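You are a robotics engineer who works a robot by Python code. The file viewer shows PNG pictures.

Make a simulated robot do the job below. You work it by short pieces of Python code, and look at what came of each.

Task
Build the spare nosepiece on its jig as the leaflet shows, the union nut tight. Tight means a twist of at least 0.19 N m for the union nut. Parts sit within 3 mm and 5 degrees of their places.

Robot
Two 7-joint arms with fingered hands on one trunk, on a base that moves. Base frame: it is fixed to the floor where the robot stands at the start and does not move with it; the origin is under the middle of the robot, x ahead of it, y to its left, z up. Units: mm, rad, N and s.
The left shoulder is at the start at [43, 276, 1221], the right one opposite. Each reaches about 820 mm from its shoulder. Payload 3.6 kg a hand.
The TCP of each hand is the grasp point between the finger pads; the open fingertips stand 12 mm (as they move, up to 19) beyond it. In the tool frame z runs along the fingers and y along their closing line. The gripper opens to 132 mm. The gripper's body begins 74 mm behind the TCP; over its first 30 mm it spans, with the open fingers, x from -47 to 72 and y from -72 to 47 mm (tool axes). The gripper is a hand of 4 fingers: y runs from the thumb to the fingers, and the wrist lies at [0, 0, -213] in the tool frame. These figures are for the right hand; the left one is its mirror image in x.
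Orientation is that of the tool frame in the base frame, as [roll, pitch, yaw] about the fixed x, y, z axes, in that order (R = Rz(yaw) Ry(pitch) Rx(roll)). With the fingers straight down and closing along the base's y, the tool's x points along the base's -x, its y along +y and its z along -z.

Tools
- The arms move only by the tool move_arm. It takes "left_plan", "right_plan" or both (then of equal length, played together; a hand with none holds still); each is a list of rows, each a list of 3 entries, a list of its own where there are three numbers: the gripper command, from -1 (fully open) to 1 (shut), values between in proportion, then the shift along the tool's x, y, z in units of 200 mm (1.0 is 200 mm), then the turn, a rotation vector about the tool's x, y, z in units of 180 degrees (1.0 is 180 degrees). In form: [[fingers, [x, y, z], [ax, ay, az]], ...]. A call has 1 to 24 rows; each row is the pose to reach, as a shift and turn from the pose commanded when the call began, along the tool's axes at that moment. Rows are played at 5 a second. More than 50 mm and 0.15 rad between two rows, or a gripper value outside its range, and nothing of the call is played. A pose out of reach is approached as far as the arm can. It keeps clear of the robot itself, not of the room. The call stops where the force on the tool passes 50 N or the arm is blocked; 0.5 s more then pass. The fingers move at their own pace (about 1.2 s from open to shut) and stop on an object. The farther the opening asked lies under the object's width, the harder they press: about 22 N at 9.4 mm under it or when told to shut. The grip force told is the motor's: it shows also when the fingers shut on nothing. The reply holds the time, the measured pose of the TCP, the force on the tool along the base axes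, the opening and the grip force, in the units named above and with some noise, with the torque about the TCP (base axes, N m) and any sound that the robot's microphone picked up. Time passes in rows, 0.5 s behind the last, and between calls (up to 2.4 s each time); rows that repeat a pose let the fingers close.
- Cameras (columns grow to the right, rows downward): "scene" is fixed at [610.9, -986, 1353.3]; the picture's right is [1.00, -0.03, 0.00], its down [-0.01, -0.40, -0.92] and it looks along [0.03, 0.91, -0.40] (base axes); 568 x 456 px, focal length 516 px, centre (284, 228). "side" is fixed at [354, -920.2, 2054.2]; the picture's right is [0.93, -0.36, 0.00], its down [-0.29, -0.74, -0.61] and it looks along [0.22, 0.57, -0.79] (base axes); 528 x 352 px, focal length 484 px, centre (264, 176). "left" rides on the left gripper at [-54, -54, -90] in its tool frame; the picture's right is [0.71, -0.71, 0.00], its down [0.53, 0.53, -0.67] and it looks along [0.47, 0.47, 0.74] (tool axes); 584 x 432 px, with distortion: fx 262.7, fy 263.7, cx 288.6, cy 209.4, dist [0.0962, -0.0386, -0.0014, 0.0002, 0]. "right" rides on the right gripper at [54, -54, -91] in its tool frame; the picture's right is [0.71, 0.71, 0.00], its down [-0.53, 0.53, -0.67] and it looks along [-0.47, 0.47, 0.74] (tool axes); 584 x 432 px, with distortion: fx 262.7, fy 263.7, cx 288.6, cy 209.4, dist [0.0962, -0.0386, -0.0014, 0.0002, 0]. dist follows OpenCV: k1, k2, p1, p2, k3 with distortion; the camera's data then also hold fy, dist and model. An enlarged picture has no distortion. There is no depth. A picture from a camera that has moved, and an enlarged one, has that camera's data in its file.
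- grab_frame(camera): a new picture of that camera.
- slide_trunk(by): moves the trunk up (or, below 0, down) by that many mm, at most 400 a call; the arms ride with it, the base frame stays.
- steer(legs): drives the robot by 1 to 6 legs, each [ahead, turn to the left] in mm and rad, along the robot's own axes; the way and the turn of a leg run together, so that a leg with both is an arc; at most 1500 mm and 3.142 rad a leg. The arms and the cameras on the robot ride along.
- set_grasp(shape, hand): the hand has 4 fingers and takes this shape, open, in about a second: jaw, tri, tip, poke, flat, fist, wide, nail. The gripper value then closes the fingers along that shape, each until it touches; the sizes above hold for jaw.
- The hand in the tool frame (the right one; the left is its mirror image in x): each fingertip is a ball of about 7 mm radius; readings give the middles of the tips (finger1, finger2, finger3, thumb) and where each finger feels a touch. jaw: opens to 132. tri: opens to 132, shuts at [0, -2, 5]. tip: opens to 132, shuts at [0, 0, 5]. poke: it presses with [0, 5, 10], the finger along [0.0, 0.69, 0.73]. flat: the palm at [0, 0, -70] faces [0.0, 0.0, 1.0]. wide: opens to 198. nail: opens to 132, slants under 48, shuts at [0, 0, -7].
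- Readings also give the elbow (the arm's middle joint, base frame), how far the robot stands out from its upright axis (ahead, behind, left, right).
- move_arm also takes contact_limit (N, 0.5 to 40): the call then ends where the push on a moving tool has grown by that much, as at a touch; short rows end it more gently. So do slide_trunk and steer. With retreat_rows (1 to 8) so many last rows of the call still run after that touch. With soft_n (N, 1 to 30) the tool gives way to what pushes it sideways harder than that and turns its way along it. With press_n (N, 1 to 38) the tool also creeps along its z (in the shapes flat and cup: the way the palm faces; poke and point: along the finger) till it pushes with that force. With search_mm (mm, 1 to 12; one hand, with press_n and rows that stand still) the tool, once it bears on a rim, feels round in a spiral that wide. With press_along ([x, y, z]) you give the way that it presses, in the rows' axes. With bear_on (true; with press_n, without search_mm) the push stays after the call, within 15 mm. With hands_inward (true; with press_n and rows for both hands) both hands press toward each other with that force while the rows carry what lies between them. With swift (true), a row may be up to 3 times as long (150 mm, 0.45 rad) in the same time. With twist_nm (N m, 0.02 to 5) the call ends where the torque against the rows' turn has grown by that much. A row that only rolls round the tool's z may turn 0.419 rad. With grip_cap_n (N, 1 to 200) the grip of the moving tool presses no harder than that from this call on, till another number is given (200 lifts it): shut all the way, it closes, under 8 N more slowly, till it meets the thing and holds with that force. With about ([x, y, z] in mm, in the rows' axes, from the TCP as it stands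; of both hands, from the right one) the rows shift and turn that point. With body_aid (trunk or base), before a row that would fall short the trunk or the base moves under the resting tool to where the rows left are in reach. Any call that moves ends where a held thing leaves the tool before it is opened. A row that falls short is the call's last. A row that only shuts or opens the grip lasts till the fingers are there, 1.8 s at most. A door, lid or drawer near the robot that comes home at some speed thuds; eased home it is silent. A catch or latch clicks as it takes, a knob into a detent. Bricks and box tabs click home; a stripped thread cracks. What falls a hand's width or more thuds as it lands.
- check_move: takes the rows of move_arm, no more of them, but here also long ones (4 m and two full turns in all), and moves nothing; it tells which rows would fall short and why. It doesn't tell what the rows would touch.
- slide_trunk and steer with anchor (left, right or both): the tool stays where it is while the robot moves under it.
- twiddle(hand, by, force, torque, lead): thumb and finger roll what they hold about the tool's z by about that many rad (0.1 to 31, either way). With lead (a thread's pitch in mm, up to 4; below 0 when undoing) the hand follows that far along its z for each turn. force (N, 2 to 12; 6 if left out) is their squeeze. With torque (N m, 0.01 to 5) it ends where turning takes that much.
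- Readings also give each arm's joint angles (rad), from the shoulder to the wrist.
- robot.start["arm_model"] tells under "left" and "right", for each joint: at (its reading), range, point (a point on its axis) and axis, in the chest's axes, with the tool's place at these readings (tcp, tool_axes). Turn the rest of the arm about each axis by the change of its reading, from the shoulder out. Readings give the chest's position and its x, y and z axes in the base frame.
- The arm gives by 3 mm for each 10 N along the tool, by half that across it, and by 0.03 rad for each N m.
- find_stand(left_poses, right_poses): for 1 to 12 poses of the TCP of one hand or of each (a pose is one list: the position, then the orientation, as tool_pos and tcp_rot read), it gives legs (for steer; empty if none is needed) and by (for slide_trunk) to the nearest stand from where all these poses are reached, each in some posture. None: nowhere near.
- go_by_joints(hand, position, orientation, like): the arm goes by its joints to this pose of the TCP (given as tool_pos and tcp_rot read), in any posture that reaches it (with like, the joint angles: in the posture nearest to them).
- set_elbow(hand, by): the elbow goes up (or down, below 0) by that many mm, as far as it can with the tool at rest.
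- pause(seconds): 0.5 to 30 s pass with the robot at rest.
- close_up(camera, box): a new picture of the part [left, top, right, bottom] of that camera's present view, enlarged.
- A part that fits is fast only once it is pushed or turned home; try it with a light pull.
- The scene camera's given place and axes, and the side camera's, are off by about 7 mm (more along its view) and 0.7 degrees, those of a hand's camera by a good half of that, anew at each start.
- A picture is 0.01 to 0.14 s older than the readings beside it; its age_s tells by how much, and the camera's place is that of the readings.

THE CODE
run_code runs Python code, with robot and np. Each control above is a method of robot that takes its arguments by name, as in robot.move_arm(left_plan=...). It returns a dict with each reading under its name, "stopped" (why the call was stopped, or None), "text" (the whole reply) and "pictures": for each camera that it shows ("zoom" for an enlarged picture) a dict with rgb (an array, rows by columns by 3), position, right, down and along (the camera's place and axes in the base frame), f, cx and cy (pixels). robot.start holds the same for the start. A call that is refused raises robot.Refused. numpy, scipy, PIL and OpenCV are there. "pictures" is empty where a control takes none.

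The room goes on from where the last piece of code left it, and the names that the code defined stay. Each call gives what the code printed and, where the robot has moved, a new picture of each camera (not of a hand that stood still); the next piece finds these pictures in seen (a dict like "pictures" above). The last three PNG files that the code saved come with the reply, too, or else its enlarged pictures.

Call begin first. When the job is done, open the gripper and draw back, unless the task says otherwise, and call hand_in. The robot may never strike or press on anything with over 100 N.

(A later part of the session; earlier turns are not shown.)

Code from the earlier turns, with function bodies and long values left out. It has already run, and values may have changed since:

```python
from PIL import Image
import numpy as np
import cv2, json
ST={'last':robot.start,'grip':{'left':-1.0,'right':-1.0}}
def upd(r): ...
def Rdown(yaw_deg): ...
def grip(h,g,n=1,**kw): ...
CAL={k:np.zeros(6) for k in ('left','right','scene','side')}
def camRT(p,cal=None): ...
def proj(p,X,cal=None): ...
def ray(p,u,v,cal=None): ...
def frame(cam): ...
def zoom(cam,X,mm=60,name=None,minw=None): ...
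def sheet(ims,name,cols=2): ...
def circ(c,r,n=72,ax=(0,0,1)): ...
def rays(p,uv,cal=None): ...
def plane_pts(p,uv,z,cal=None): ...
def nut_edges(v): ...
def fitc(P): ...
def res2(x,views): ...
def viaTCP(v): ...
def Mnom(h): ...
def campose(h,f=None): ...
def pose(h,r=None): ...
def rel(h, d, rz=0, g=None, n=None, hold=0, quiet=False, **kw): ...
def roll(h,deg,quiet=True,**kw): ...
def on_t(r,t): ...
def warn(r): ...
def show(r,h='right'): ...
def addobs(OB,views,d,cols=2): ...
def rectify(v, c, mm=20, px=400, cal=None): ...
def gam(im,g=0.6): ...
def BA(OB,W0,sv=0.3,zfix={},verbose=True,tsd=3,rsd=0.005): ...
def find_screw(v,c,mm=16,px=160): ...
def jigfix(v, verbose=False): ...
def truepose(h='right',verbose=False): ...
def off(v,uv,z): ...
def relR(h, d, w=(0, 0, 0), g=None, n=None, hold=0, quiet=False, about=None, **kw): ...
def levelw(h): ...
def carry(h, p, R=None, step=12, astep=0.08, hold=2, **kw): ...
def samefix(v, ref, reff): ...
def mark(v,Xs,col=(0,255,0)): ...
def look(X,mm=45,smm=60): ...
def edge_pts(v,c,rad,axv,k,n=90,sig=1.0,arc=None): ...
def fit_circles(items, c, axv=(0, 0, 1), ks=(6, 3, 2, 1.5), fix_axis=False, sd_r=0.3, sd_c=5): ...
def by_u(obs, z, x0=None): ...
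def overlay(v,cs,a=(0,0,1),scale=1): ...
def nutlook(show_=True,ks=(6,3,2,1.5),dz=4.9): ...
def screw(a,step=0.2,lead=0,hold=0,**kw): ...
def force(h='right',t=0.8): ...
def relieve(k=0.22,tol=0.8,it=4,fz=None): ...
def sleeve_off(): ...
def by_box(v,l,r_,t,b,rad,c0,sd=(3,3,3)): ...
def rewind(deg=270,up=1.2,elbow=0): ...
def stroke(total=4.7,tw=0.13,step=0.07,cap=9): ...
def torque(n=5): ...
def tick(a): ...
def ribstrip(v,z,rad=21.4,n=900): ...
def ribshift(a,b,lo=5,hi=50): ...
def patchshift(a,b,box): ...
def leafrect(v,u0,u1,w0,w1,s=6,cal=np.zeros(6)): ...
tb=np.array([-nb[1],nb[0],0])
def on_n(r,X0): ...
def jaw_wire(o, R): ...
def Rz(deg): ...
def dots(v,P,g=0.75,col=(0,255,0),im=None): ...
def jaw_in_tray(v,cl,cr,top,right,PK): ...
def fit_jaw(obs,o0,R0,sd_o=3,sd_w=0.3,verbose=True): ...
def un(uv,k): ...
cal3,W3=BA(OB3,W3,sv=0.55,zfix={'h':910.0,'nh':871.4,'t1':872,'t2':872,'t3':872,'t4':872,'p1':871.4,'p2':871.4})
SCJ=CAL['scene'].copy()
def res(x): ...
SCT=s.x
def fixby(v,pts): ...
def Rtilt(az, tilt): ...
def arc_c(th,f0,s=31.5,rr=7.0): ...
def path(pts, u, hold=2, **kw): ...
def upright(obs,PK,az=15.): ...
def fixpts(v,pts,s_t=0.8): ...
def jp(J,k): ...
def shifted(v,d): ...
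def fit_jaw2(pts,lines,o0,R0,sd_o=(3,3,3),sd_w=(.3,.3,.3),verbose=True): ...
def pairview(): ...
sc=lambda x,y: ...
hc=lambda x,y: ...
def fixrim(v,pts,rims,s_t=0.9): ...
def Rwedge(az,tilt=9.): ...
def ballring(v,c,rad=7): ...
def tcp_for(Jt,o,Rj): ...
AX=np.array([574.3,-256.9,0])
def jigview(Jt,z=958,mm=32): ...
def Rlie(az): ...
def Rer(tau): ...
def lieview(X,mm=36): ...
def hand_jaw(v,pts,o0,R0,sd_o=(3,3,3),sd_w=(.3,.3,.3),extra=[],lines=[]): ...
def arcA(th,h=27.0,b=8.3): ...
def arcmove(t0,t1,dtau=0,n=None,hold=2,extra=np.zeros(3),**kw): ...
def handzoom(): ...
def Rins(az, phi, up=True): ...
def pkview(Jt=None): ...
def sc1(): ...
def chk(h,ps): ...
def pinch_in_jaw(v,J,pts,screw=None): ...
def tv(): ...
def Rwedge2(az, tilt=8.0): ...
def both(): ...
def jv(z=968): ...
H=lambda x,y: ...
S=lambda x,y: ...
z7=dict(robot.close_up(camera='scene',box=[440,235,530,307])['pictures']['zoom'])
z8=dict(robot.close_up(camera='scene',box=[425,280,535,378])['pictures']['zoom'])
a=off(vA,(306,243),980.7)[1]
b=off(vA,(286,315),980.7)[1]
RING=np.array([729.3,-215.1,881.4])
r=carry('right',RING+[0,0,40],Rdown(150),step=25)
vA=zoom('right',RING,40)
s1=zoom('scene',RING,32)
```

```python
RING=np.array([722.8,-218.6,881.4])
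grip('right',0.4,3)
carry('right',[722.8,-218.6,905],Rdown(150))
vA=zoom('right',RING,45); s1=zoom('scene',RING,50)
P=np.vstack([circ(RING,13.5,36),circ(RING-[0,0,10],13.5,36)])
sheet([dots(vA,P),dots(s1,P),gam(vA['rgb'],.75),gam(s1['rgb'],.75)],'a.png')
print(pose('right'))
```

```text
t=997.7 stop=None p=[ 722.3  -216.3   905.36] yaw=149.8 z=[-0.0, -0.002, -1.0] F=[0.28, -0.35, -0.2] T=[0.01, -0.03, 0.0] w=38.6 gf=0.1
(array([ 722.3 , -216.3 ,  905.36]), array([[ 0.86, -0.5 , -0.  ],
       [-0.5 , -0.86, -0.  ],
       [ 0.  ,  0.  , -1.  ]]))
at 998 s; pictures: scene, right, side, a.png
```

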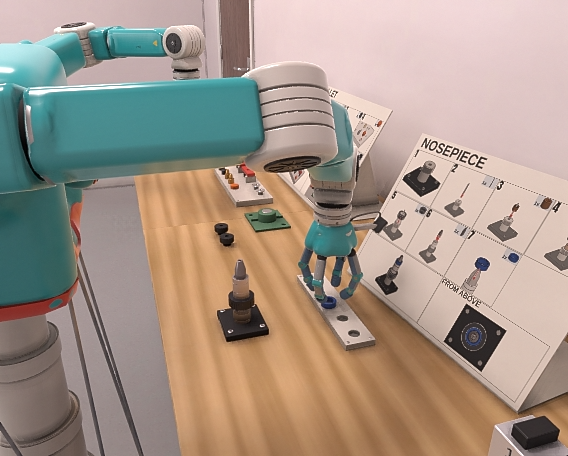

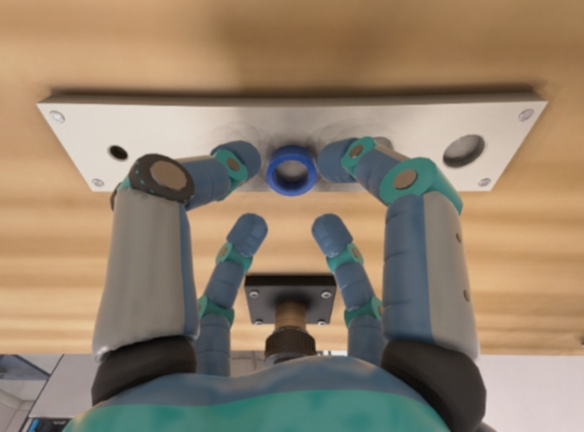

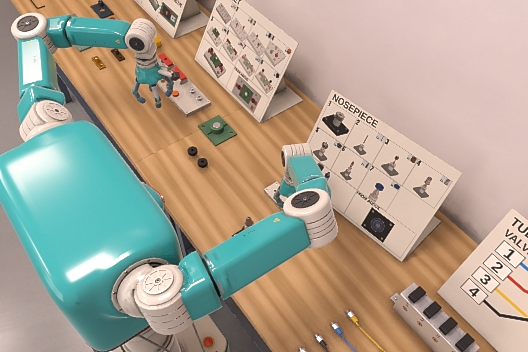

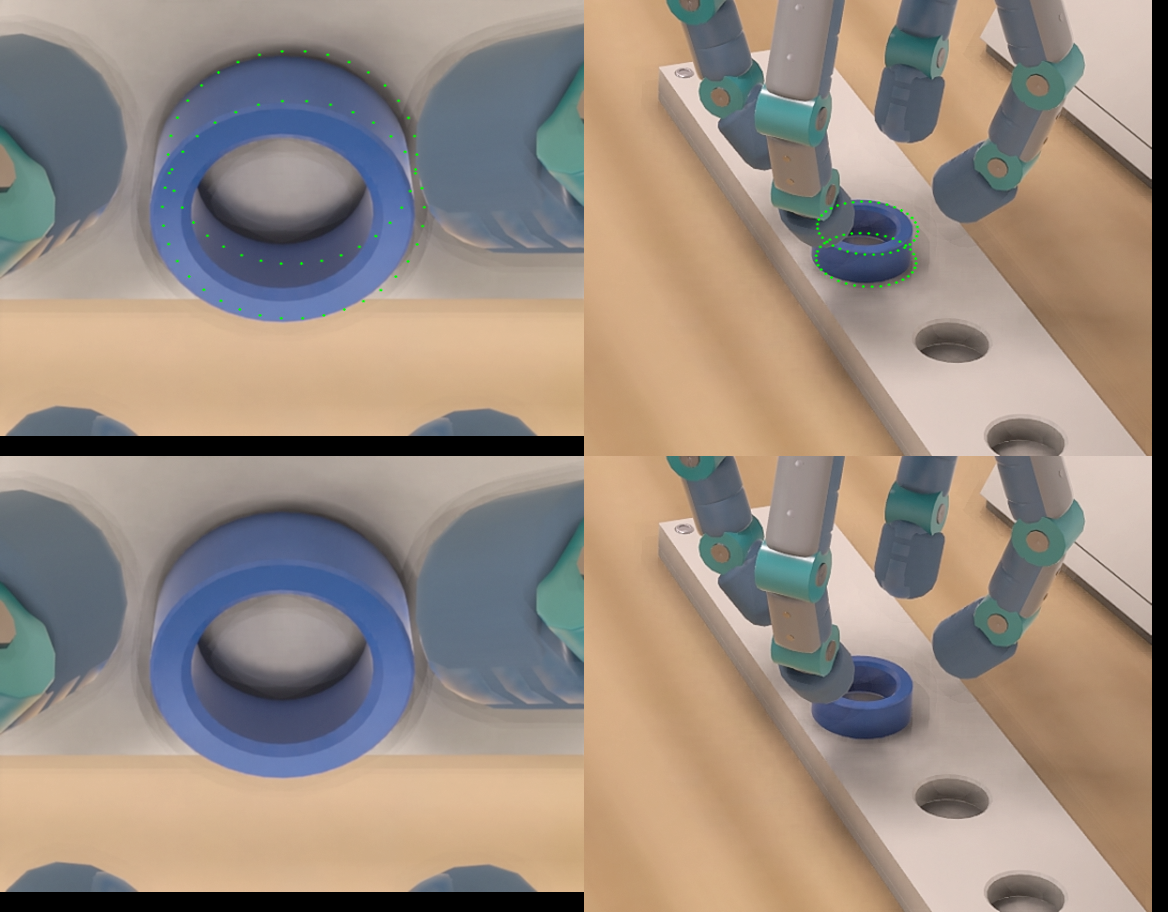

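```python
a=robot.close_up(camera='scene',box=[440,240,540,320])['pictures']['zoom']
b=robot.close_up(camera='scene',box=[350,235,440,305])['pictures']['zoom']
c=robot.close_up(camera='scene',box=[425,290,535,380])['pictures']['zoom']
d=robot.close_up(camera='scene',box=[400,200,490,275])['pictures']['zoom']
sheet([a,b,c,d],'b.png')
c0=by_box(vA,151,414,109,322,13.3,RING,sd=(5,5,0.3)); print(c0, c0-campose('right',vA)[0])
r=robot.pause(seconds=0.5); print(r['text'])
```

```text
[ 722.11 -217.64  881.81] [ -0.19  -1.34 -23.56]
time: 998.2
left_tool_pos: [448.9, 201.8, 1057.3]
left_tcp_rot: [3.14, 0.0, 3.141]
left_contact_force: [0.5, 0.1, -0.8]
left_mean force: [0.13, -0.27, -0.01]
left_torque: [0.0, -0.01, 0.04]
left_grip_width: 60.2
left_grasp_force: 0.0
left_shape: jaw
left_fingertips: [[-36.0, -0.6, 4.8], [-0.1, 37.4, 4.5], [35.7, 0.5, 4.3], [-0.7, -35.7, 4.8]]
left_joint angles: [0.915, 1.571, -0.738, 2.142, -1.417, 1.609, -1.03]
left_elbow: [190.4, 323.1, 1260.4]
right_tool_pos: [721.2, -217.4, 905.9]
right_tcp_rot: [3.14, 0.001, -0.528]
right_contact_force: [0.5, -0.9, -0.4]
right_mean force: [0.38, 0.16, 0.22]
right_torque: [-0.02, 0.02, -0.01]
right_grip_width: 38.6
right_grasp_force: 0.0
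right_shape: jaw
right_fingertips: [[26.0, -0.2, 4.1], [0.2, 25.5, 5.1], [-25.6, -0.3, 4.1], [-0.1, -27.0, 5.5]]
right_joint angles: [1.611, 0.499, -1.791, 1.318, -1.342, 1.105, 0.297]
right_elbow: [632.7, -462.6, 1245.7]
trunk travel left (down, up): [-487.0, 189.0]
robot x, y, heading: [208.5, -265.0, 0.274]
stands out: [613.0, 258.0, 644.0, 383.0]
chest position: [213.4, -265.1, 1210.7]
chest axes: [[0.9617, 0.2739, -0.013], [-0.2739, 0.9618, 0.0], [0.0125, 0.0036, 0.9999]]
at 998 s; pictures: scene, side, b.png
```

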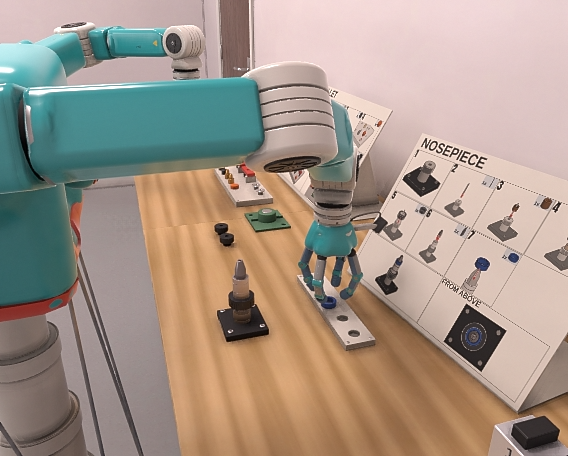

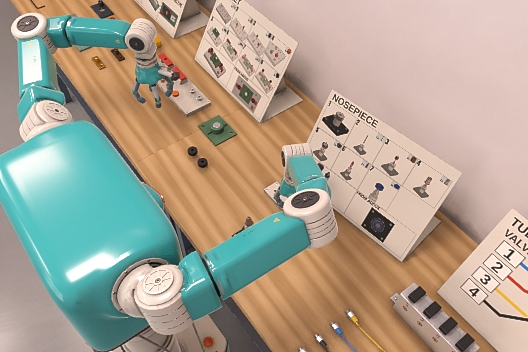

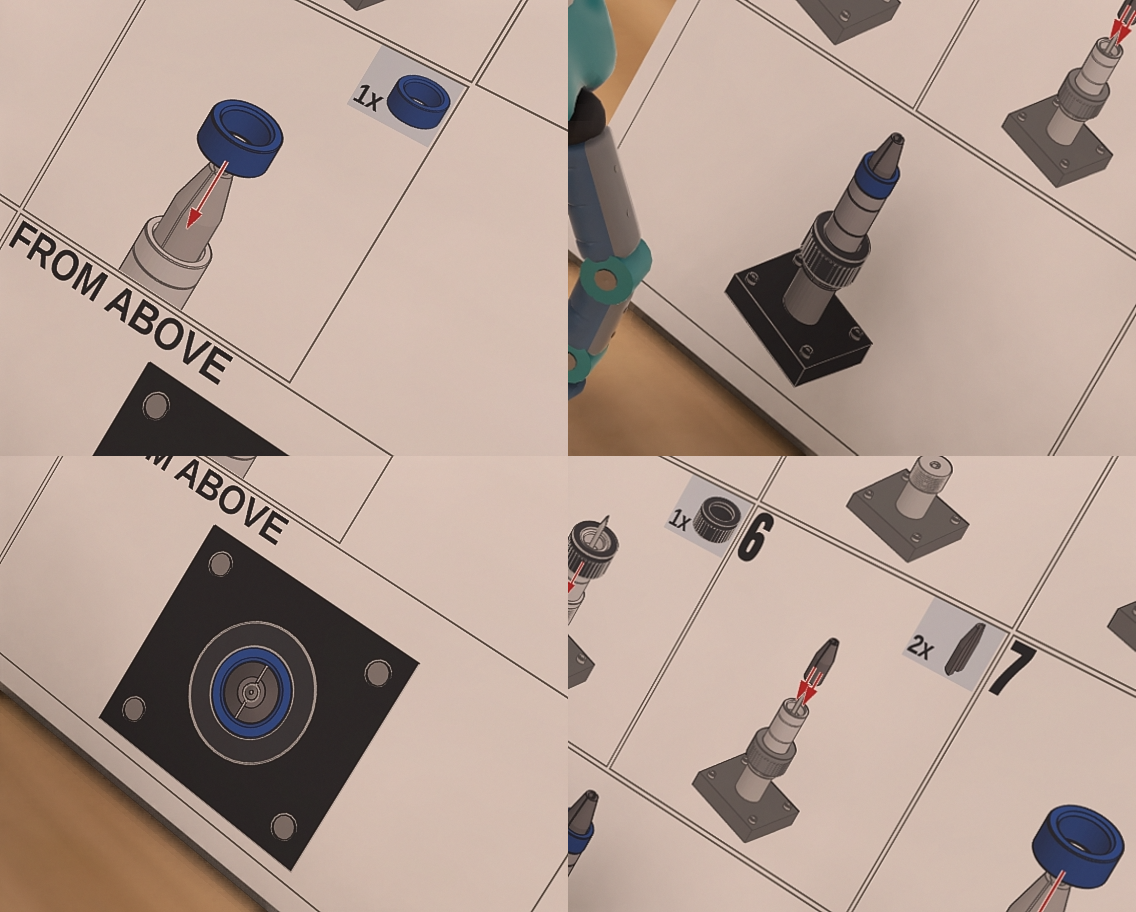

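```python
relR('right',[-0.2,-1.3,-14],n=3,hold=2)
print(pose('right')[0])
vA=zoom('right',RING,45); s1=zoom('scene',RING,50)
sheet([gam(vA['rgb'],.75),gam(s1['rgb'],.75)],'a.png')
```

```text
t=999.3 stop=None p=[ 720.32 -217.55  890.6 ] yaw=149.7 z=[-0.002, -0.002, -1.0] F=[-0.1, 0.3, -0.35] T=[-0.03, -0.03, 0.01] w=38.6 gf=0.0
[ 720.32 -217.55  890.6 ]
at 999 s; pictures: scene, right, side, a.png
```

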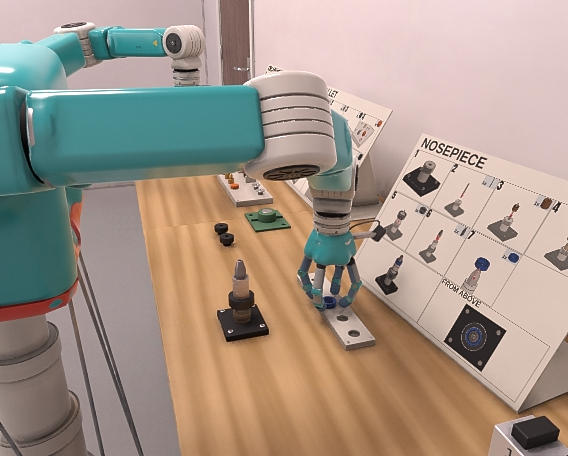

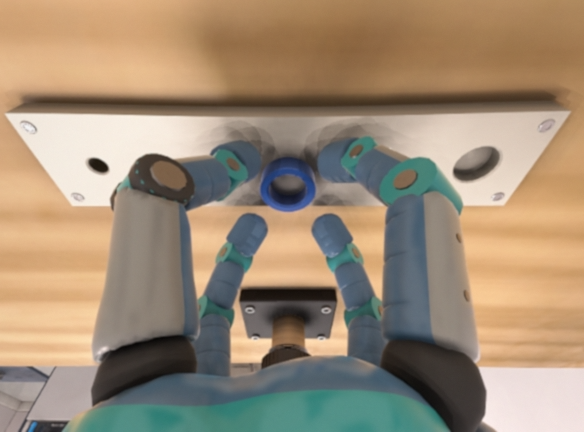

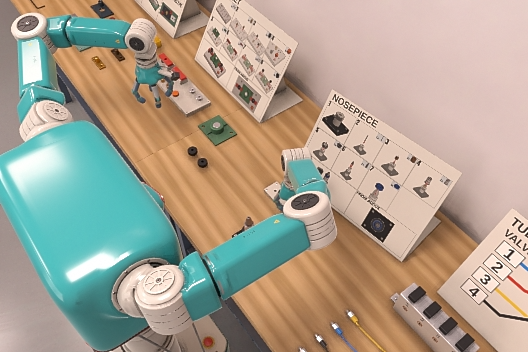

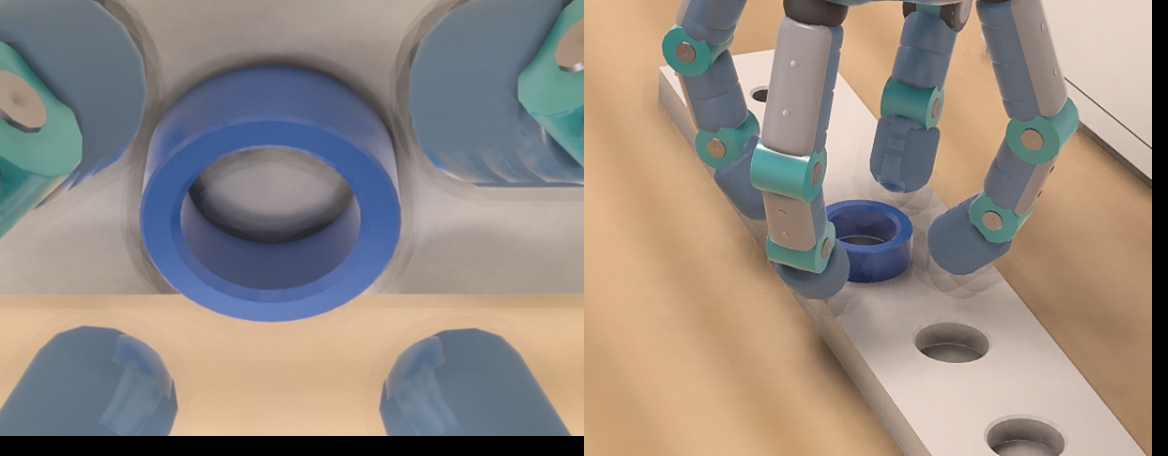

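```python
c0=by_box(vA,141,401,120,322,13.3,RING,sd=(5,5,0.3)); o=c0-campose('right',vA)[0]; print(c0,o)
r=relR('right',[0,0,-8],n=8,contact_limit=2.0)
print(pose('right')[0], r.get('right_touch'))
r=robot.pause(seconds=0.6); print(r['right_mean force'], r['right_fingertips'], r.get('right_touch'))
vA=zoom('right',RING,45); s1=zoom('scene',RING,50)
sheet([gam(vA['rgb'],.75),gam(s1['rgb'],.75)],'a.png')
```

```text
[ 721.23 -216.73  881.84] [ 0.91  0.82 -8.76]
t=1001.6 stop=stopped in row 8 (right hand): the force on the tool changed by as much as was asked; the commanded pose now lies on the row's line, as far along as the tool got p=[ 722.48 -218.79  884.86] yaw=149.8 z=[-0.001, -0.001, -1.0] F=[1.1, -0.6, 1.2] T=[0.0, -0.02, -0.01] w=39.1 gf=0.0
[ 722.48 -218.79  884.86] [None, None, None, [0.0, -29.3, 13.2]]
[0.39, 0.01, 1.82] [[26.0, -0.2, 4.1], [0.2, 25.5, 5.1], [-25.6, -0.3, 4.1], [-0.1, -26.4, 4.5]] [None, [2.1, 25.6, 13.0], [-26.1, -3.3, 12.8], None]
at 1002 s; pictures: scene, right, side, a.png
```

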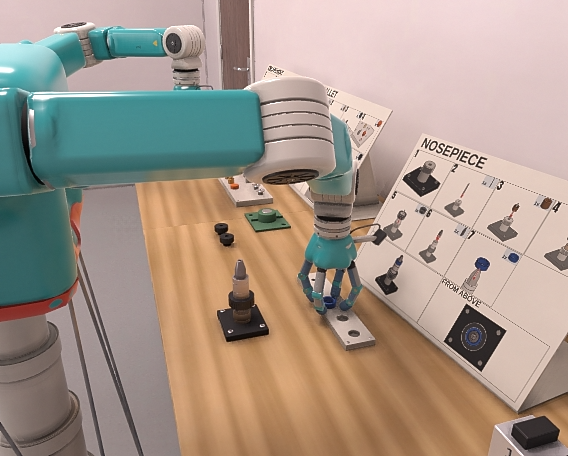

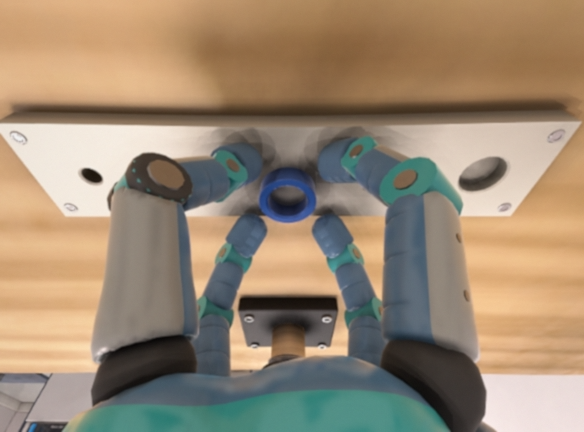

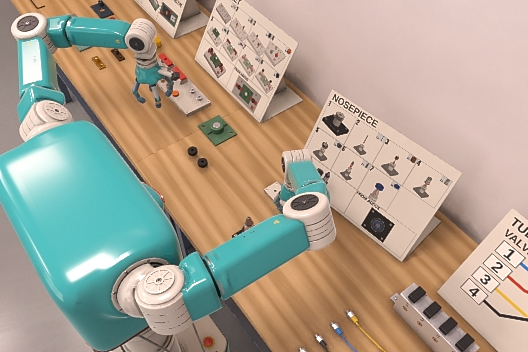

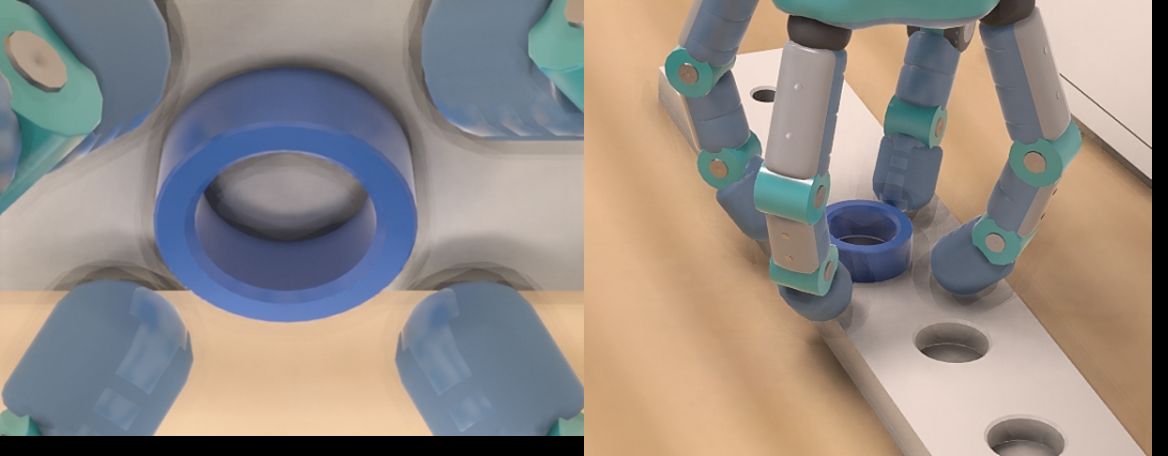

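```python
c0=by_box(vA,154,417,122,323,13.3,RING,sd=(5,5,0.3)); o=c0-campose('right',vA)[0]; print(c0,o)
r=relR('right',[0,0,0.5],n=1,hold=3); print(r['right_mean force'], r.get('right_touch'))
r=grip('right',0.55,3,grip_cap_n=6); show(r,'right'); print(r['right_fingertips'], r.get('right_touch'))
vA=zoom('right',RING,45); s1=zoom('scene',RING,50)
sheet([gam(vA['rgb'],.75),gam(s1['rgb'],.75)],'a.png')
```

```text
[ 721.9  -218.18  882.44] [-0.42  0.61 -2.27]
t=1003.2 stop=None p=[ 722.54 -219.32  884.99] yaw=149.8 z=[-0.001, -0.001, -1.0] F=[-0.3, 0.19, 0.46] T=[0.0, 0.01, -0.01] w=38.9 gf=0.1
[-0.3, 0.19, 0.46] None
t=1004.9 stop=stopped in row 3 (right hand): the held thing left the tool; the commanded pose is now the measured one p=[ 722.47 -219.11  885.07] yaw=149.8 z=[-0.001, -0.001, -1.0] F=[-0.28, 0.27, 0.0] T=[0.01, 0.0, -0.07] w=29.9 gf=0.1
[[21.3, 0.2, 5.3], [-0.6, 22.5, 5.6], [-22.2, 0.6, 5.1], [0.5, -22.6, 5.4]] None
at 1005 s; pictures: scene, right, side, a.png
```

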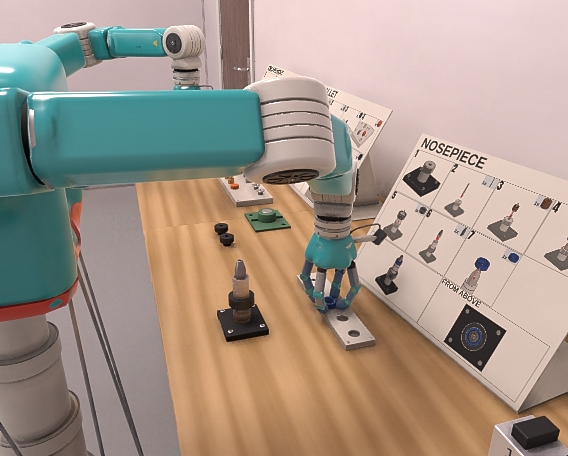

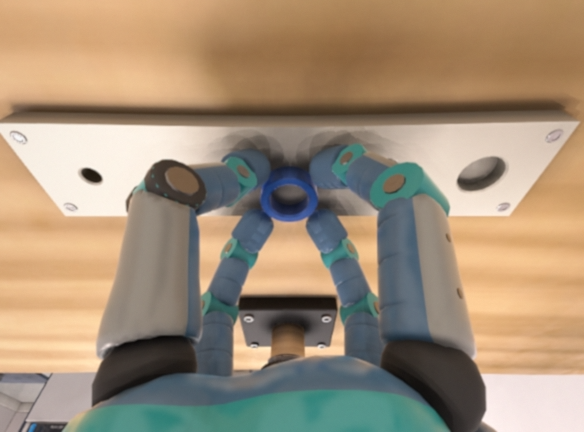

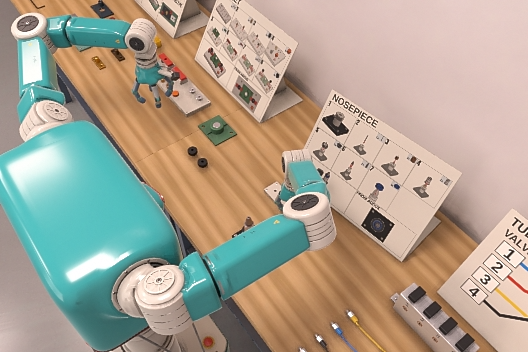

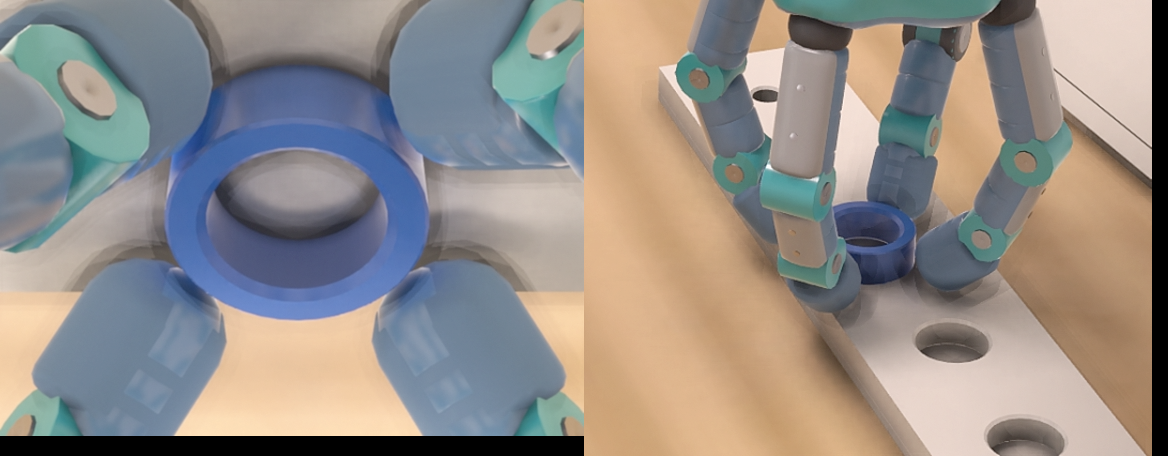

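```python
r=grip('right',0.8,5,grip_cap_n=6); show(r,'right'); print(r['right_fingertips'], r.get('right_touch'))
v0=zoom('right',RING,45); s0=zoom('scene',RING,50)
if r['right_grasp_force']>2 and r['right_grip_width']>20:
    r=relR('right',[0,0,4],n=4,hold=3); print(r['right_fingertips'], r.get('right_touch'))
vA=zoom('right',RING+[0,0,4],45); s1=zoom('scene',RING,50)
sheet([gam(v0['rgb'],.75),gam(s0['rgb'],.75),gam(vA['rgb'],.75),gam(s1['rgb'],.75)],'a.png')
```

```text
t=1006.5 stop=None p=[ 722.44 -219.23  884.89] yaw=149.8 z=[-0.001, -0.001, -1.0] F=[-0.18, 0.23, 0.21] T=[0.02, 0.02, 0.0] w=23.4 gf=6.1
[[18.4, -0.3, 5.0], [0.0, 16.8, 5.4], [-17.1, -0.4, 5.8], [-0.7, -18.1, 4.6]] [[13.1, -0.1, 5.3], [-0.1, 13.0, 5.0], [-13.2, -0.2, 5.4], [-0.8, -13.9, 5.1]]
t=1008.0 stop=None p=[ 722.64 -219.54  888.5 ] yaw=149.8 z=[-0.002, -0.002, -1.0] F=[-0.02, 0.09, -0.3] T=[0.01, 0.04, -0.03] w=23.4 gf=5.9
[[18.4, -0.3, 5.0], [0.0, 16.8, 5.4], [-17.1, -0.4, 5.8], [-0.7, -18.1, 4.6]] [[12.8, -0.4, 4.9], [-0.5, 13.0, 4.9], [-12.4, 0.1, 4.2], [-0.2, -13.4, 4.7]]
at 1008 s; pictures: scene, right, side, a.png
```

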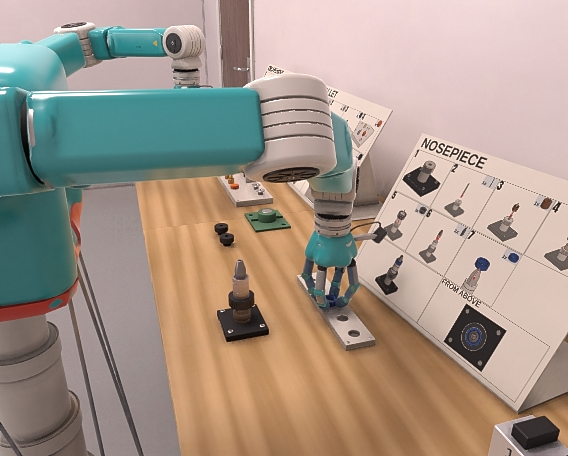

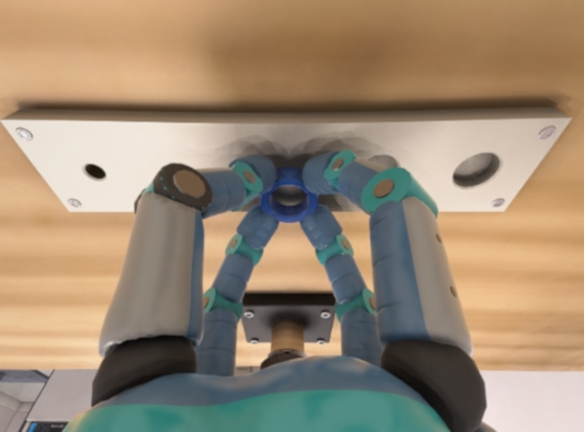

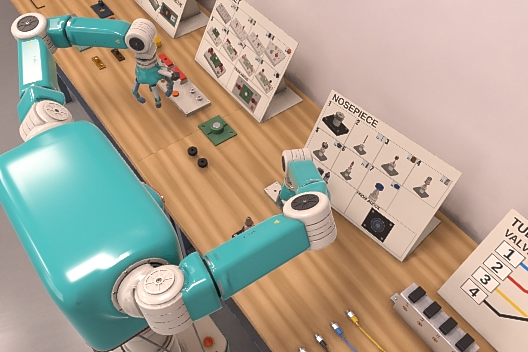

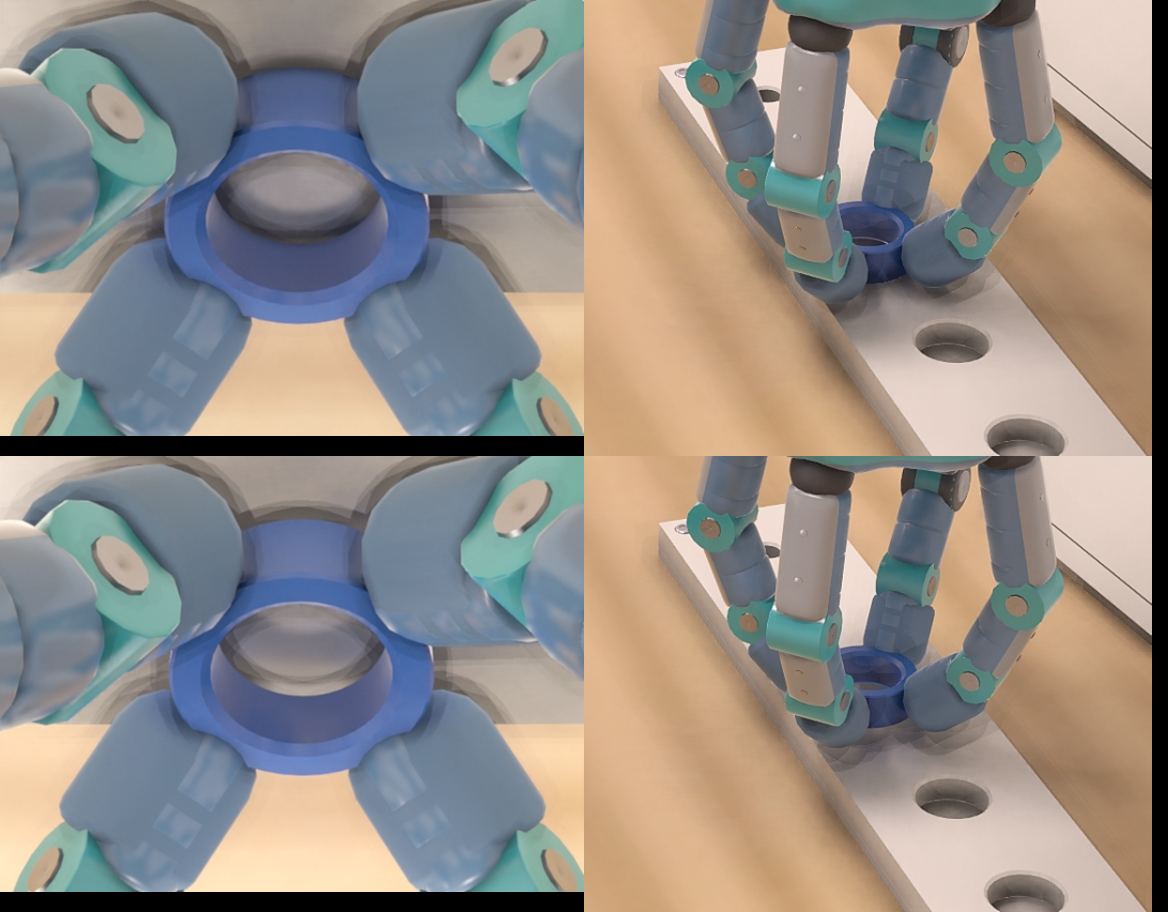

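```python
def ringz():
    z=dict(robot.close_up(camera='right',box=[240,160,338,232])['pictures']['zoom']); z['cam']='right'; return z
h0=ringz()
r=robot.pause(seconds=8); print(r['right_grip_width'], r['right_grasp_force'], r.get('right_touch'))
h1=ringz()
d=np.abs(h0['rgb'].astype(int)-h1['rgb'].astype(int)).clip(0,63).astype(np.uint8)*4
sheet([gam(h0['rgb'],.75),gam(h1['rgb'],.75),d],'a.png')
```

```text
22.7 6.1 [[12.3, -0.3, 5.7], [0.2, 13.0, 5.5], [-12.9, -0.6, 5.2], [-0.4, -12.9, 5.2]]
at 1016 s; pictures: scene, side, a.png
```

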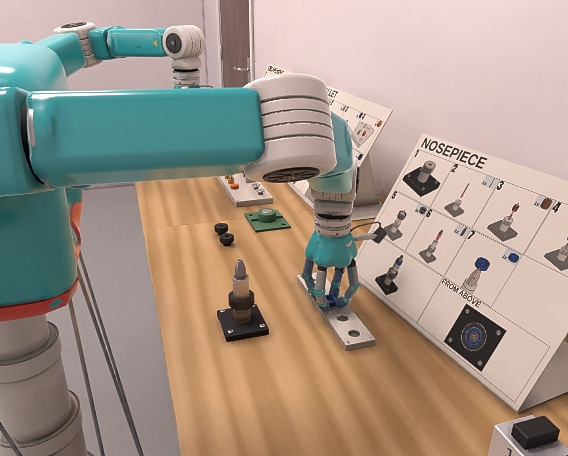

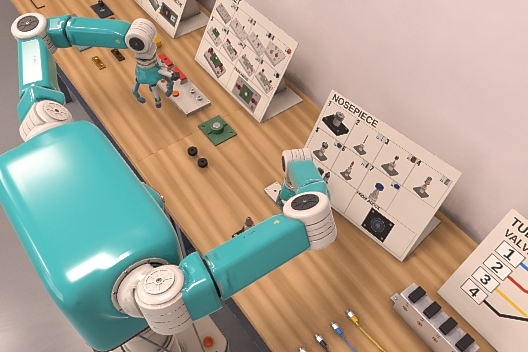

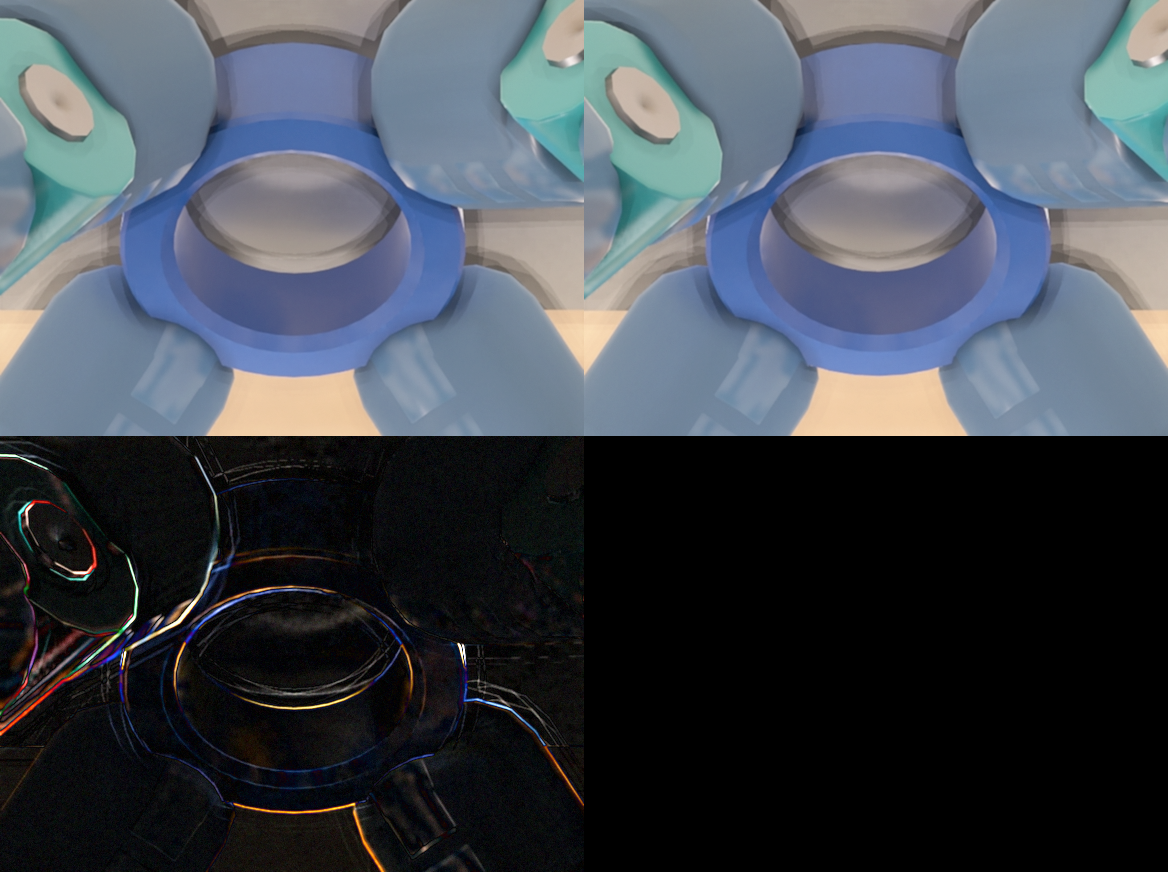

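```python
r=robot.pause(seconds=8); print(r['right_grip_width'], r['right_grasp_force'], r.get('right_touch'))
h2=ringz()
d=np.abs(h2['rgb'].astype(int)-h1['rgb'].astype(int)).clip(0,63).astype(np.uint8)*4
r=relR('right',[0,0,8],n=4,hold=2)
h3=ringz()
d2=np.abs(h3['rgb'].astype(int)-h2['rgb'].astype(int)).clip(0,63).astype(np.uint8)*4
sheet([gam(h2['rgb'],.75),d,gam(h3['rgb'],.75),d2],'a.png')
```

```text
24.7 6.2 [[12.8, -0.7, 4.9], [0.0, 12.6, 3.9], [-12.6, 0.0, 5.3], [-0.1, -13.0, 4.2]]
t=1025.7 stop=None p=[ 723.87 -219.61  897.15] yaw=149.7 z=[-0.002, -0.002, -1.0] F=[-0.31, 0.26, 0.07] T=[0.01, 0.0, -0.01] w=24.6 gf=6.2
at 1026 s; pictures: scene, right, side, a.png
```

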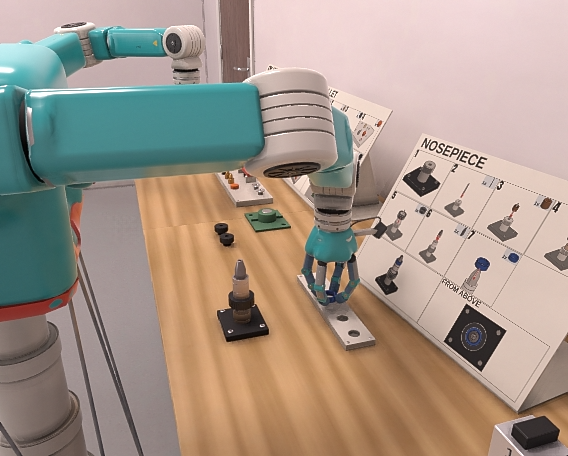

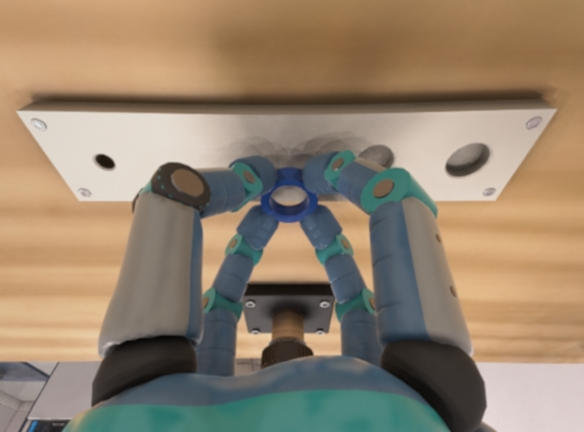

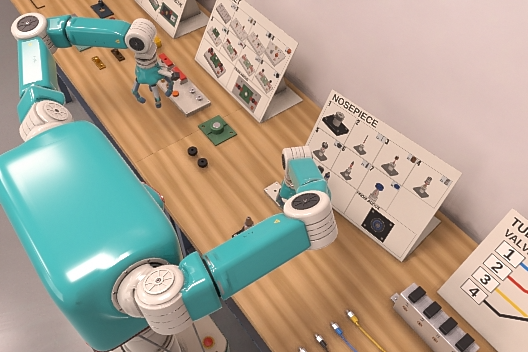

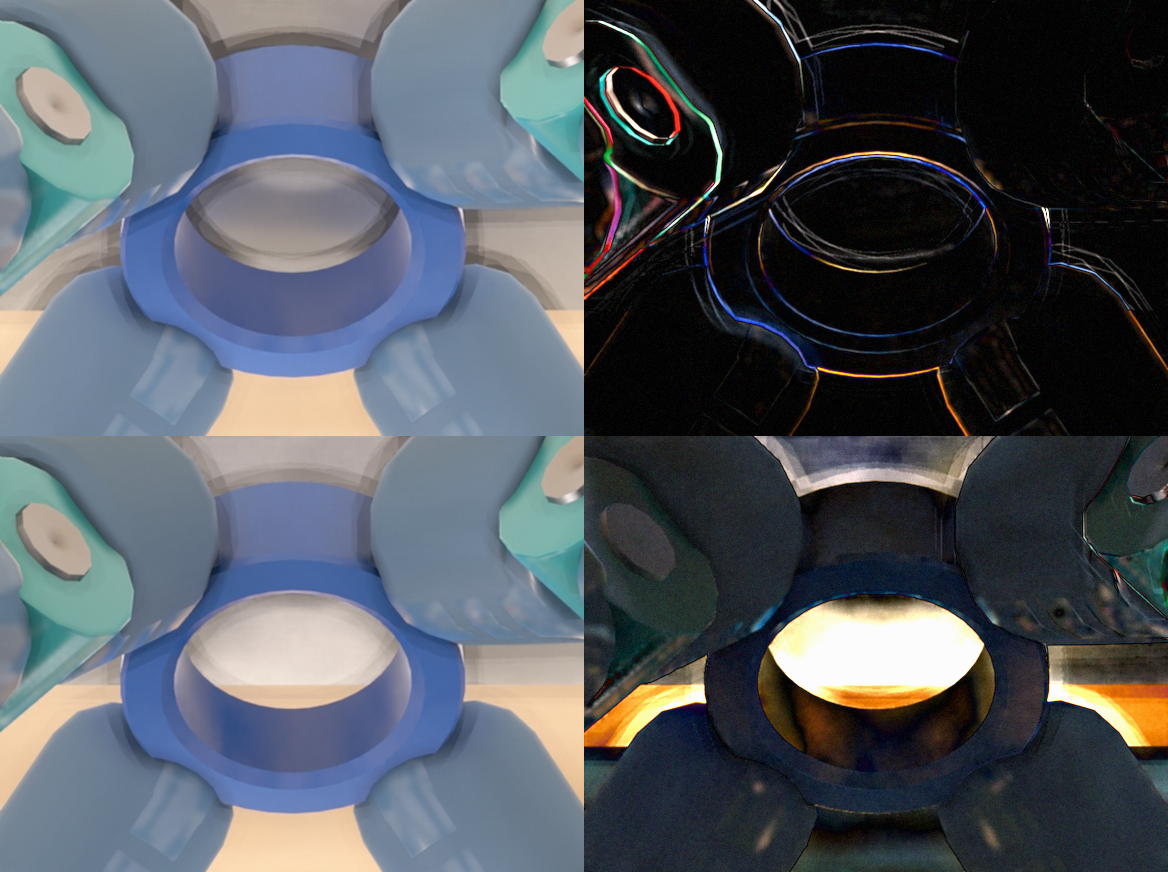

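```python
CAL['scene']=SCJ
r=carry('right',[700,-225,1008],Rdown(150),step=14,hold=0)
if not r['stopped']:
    r=carry('right',AX+[0,0,1003],Rdown(150),step=14)
print(r.get('right_touch'))
vA,s1,im=jv(982); h4=ringz()
Image.fromarray(gam(h4['rgb'],.75)).save('b.png'); print(pose('right')[0])
```

```text
t=1028.8 stop=None p=[ 697.67 -224.34 1007.66] yaw=149.8 z=[-0.003, -0.002, -1.0] F=[0.6, -0.1, 0.5] T=[0.01, -0.03, -0.01] w=23.4 gf=5.4
t=1032.5 stop=None p=[ 574.59 -257.6  1001.96] yaw=150.2 z=[-0.002, -0.0, -1.0] F=[-0.01, 0.17, -0.26] T=[0.0, 0.03, 0.02] w=23.3 gf=6.4
[[13.4, -0.5, 5.3], [-0.4, 13.5, 5.2], [-13.8, 0.0, 5.2], [-0.3, -12.7, 5.1]]
[ 574.59 -257.6  1001.96]
at 1033 s; pictures: scene, right, side, a.png, b.png
```

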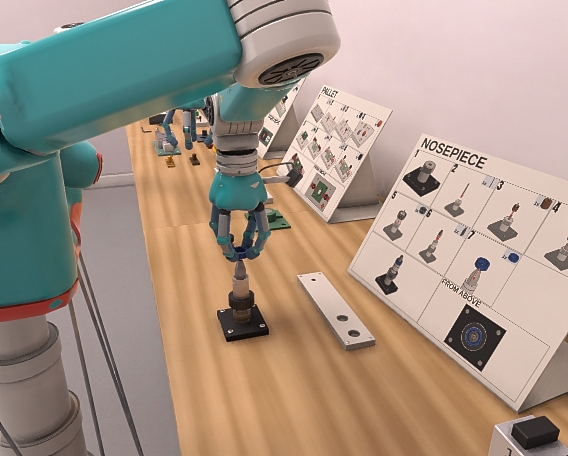

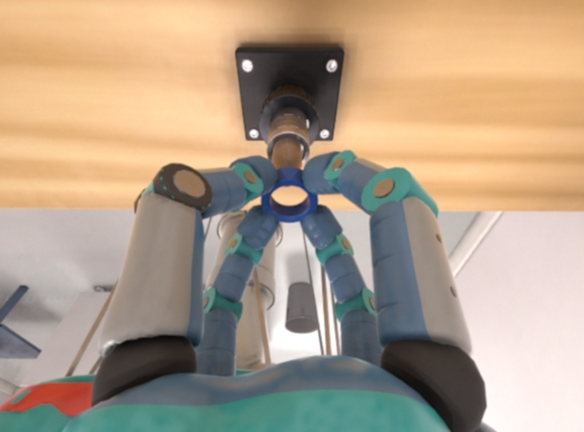

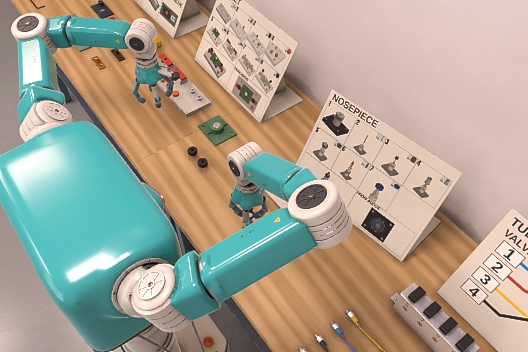

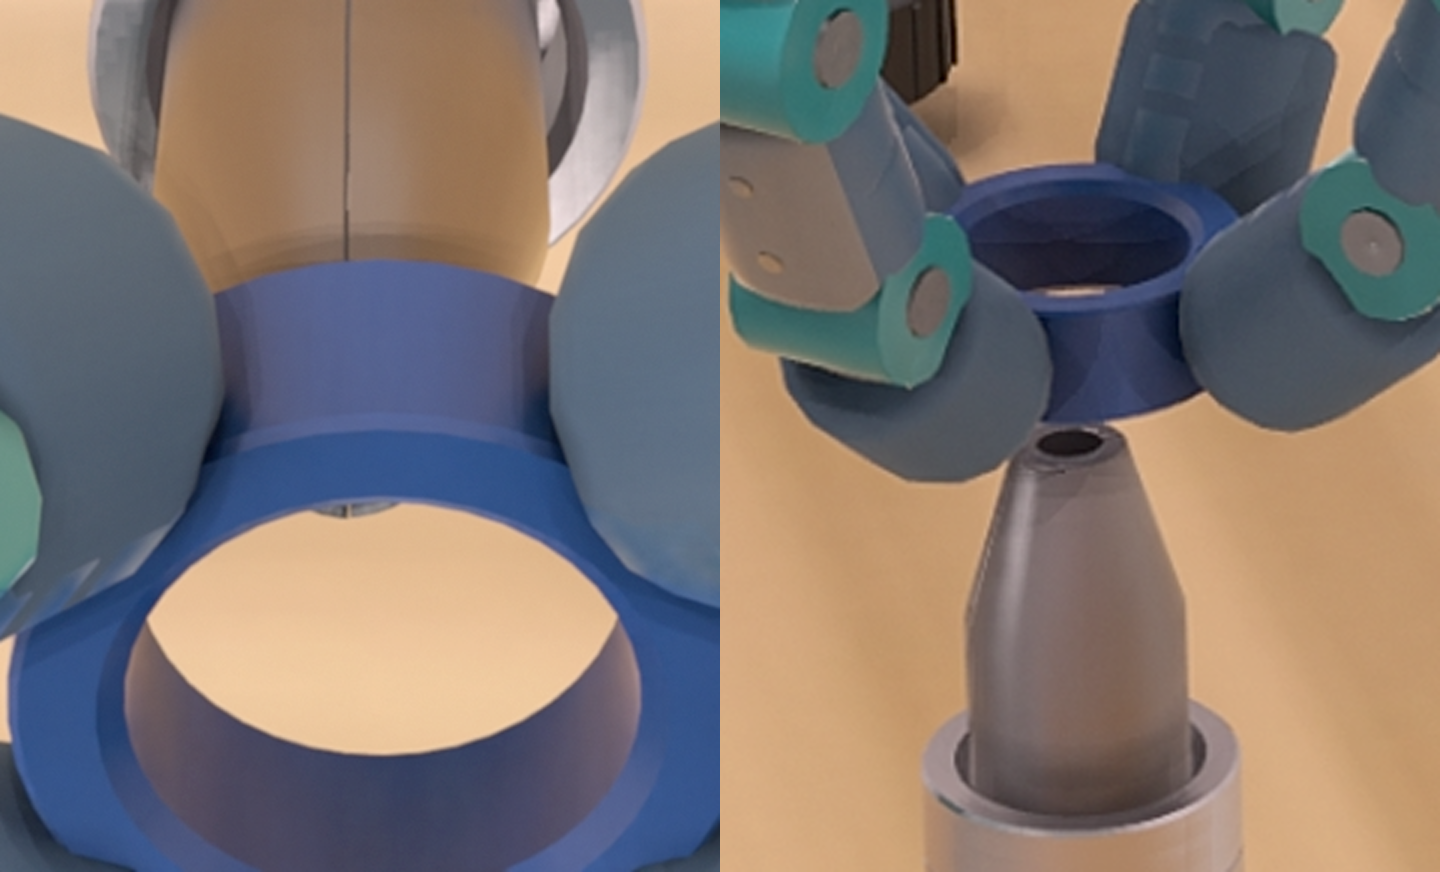

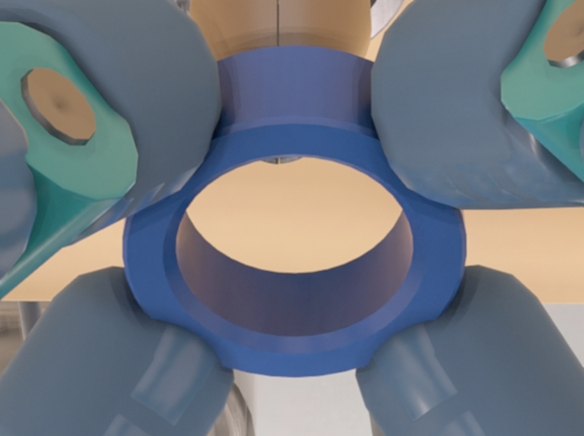

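```python
d=0.8*tb
r=relR('right',[d[0],d[1],-13],n=6,hold=2,contact_limit=2.5); print(r.get('right_touch'))
vA,s1,im=jv(980); h4=ringz()
Image.fromarray(gam(h4['rgb'],.75)).save('b.png'); print(pose('right')[0])
```

```text
t=1034.6 stop=None p=[ 575.34 -256.33  989.32] yaw=150.1 z=[-0.001, -0.001, -1.0] F=[-0.21, -0.17, 0.24] T=[-0.05, -0.01, -0.03] w=23.3 gf=5.3
[[12.4, 0.6, 4.7], [0.1, 13.3, 5.0], [-12.6, -0.3, 5.3], [-0.5, -13.0, 5.3]]
[ 575.34 -256.33  989.32]
at 1035 s; pictures: scene, right, side, a.png, b.png
```

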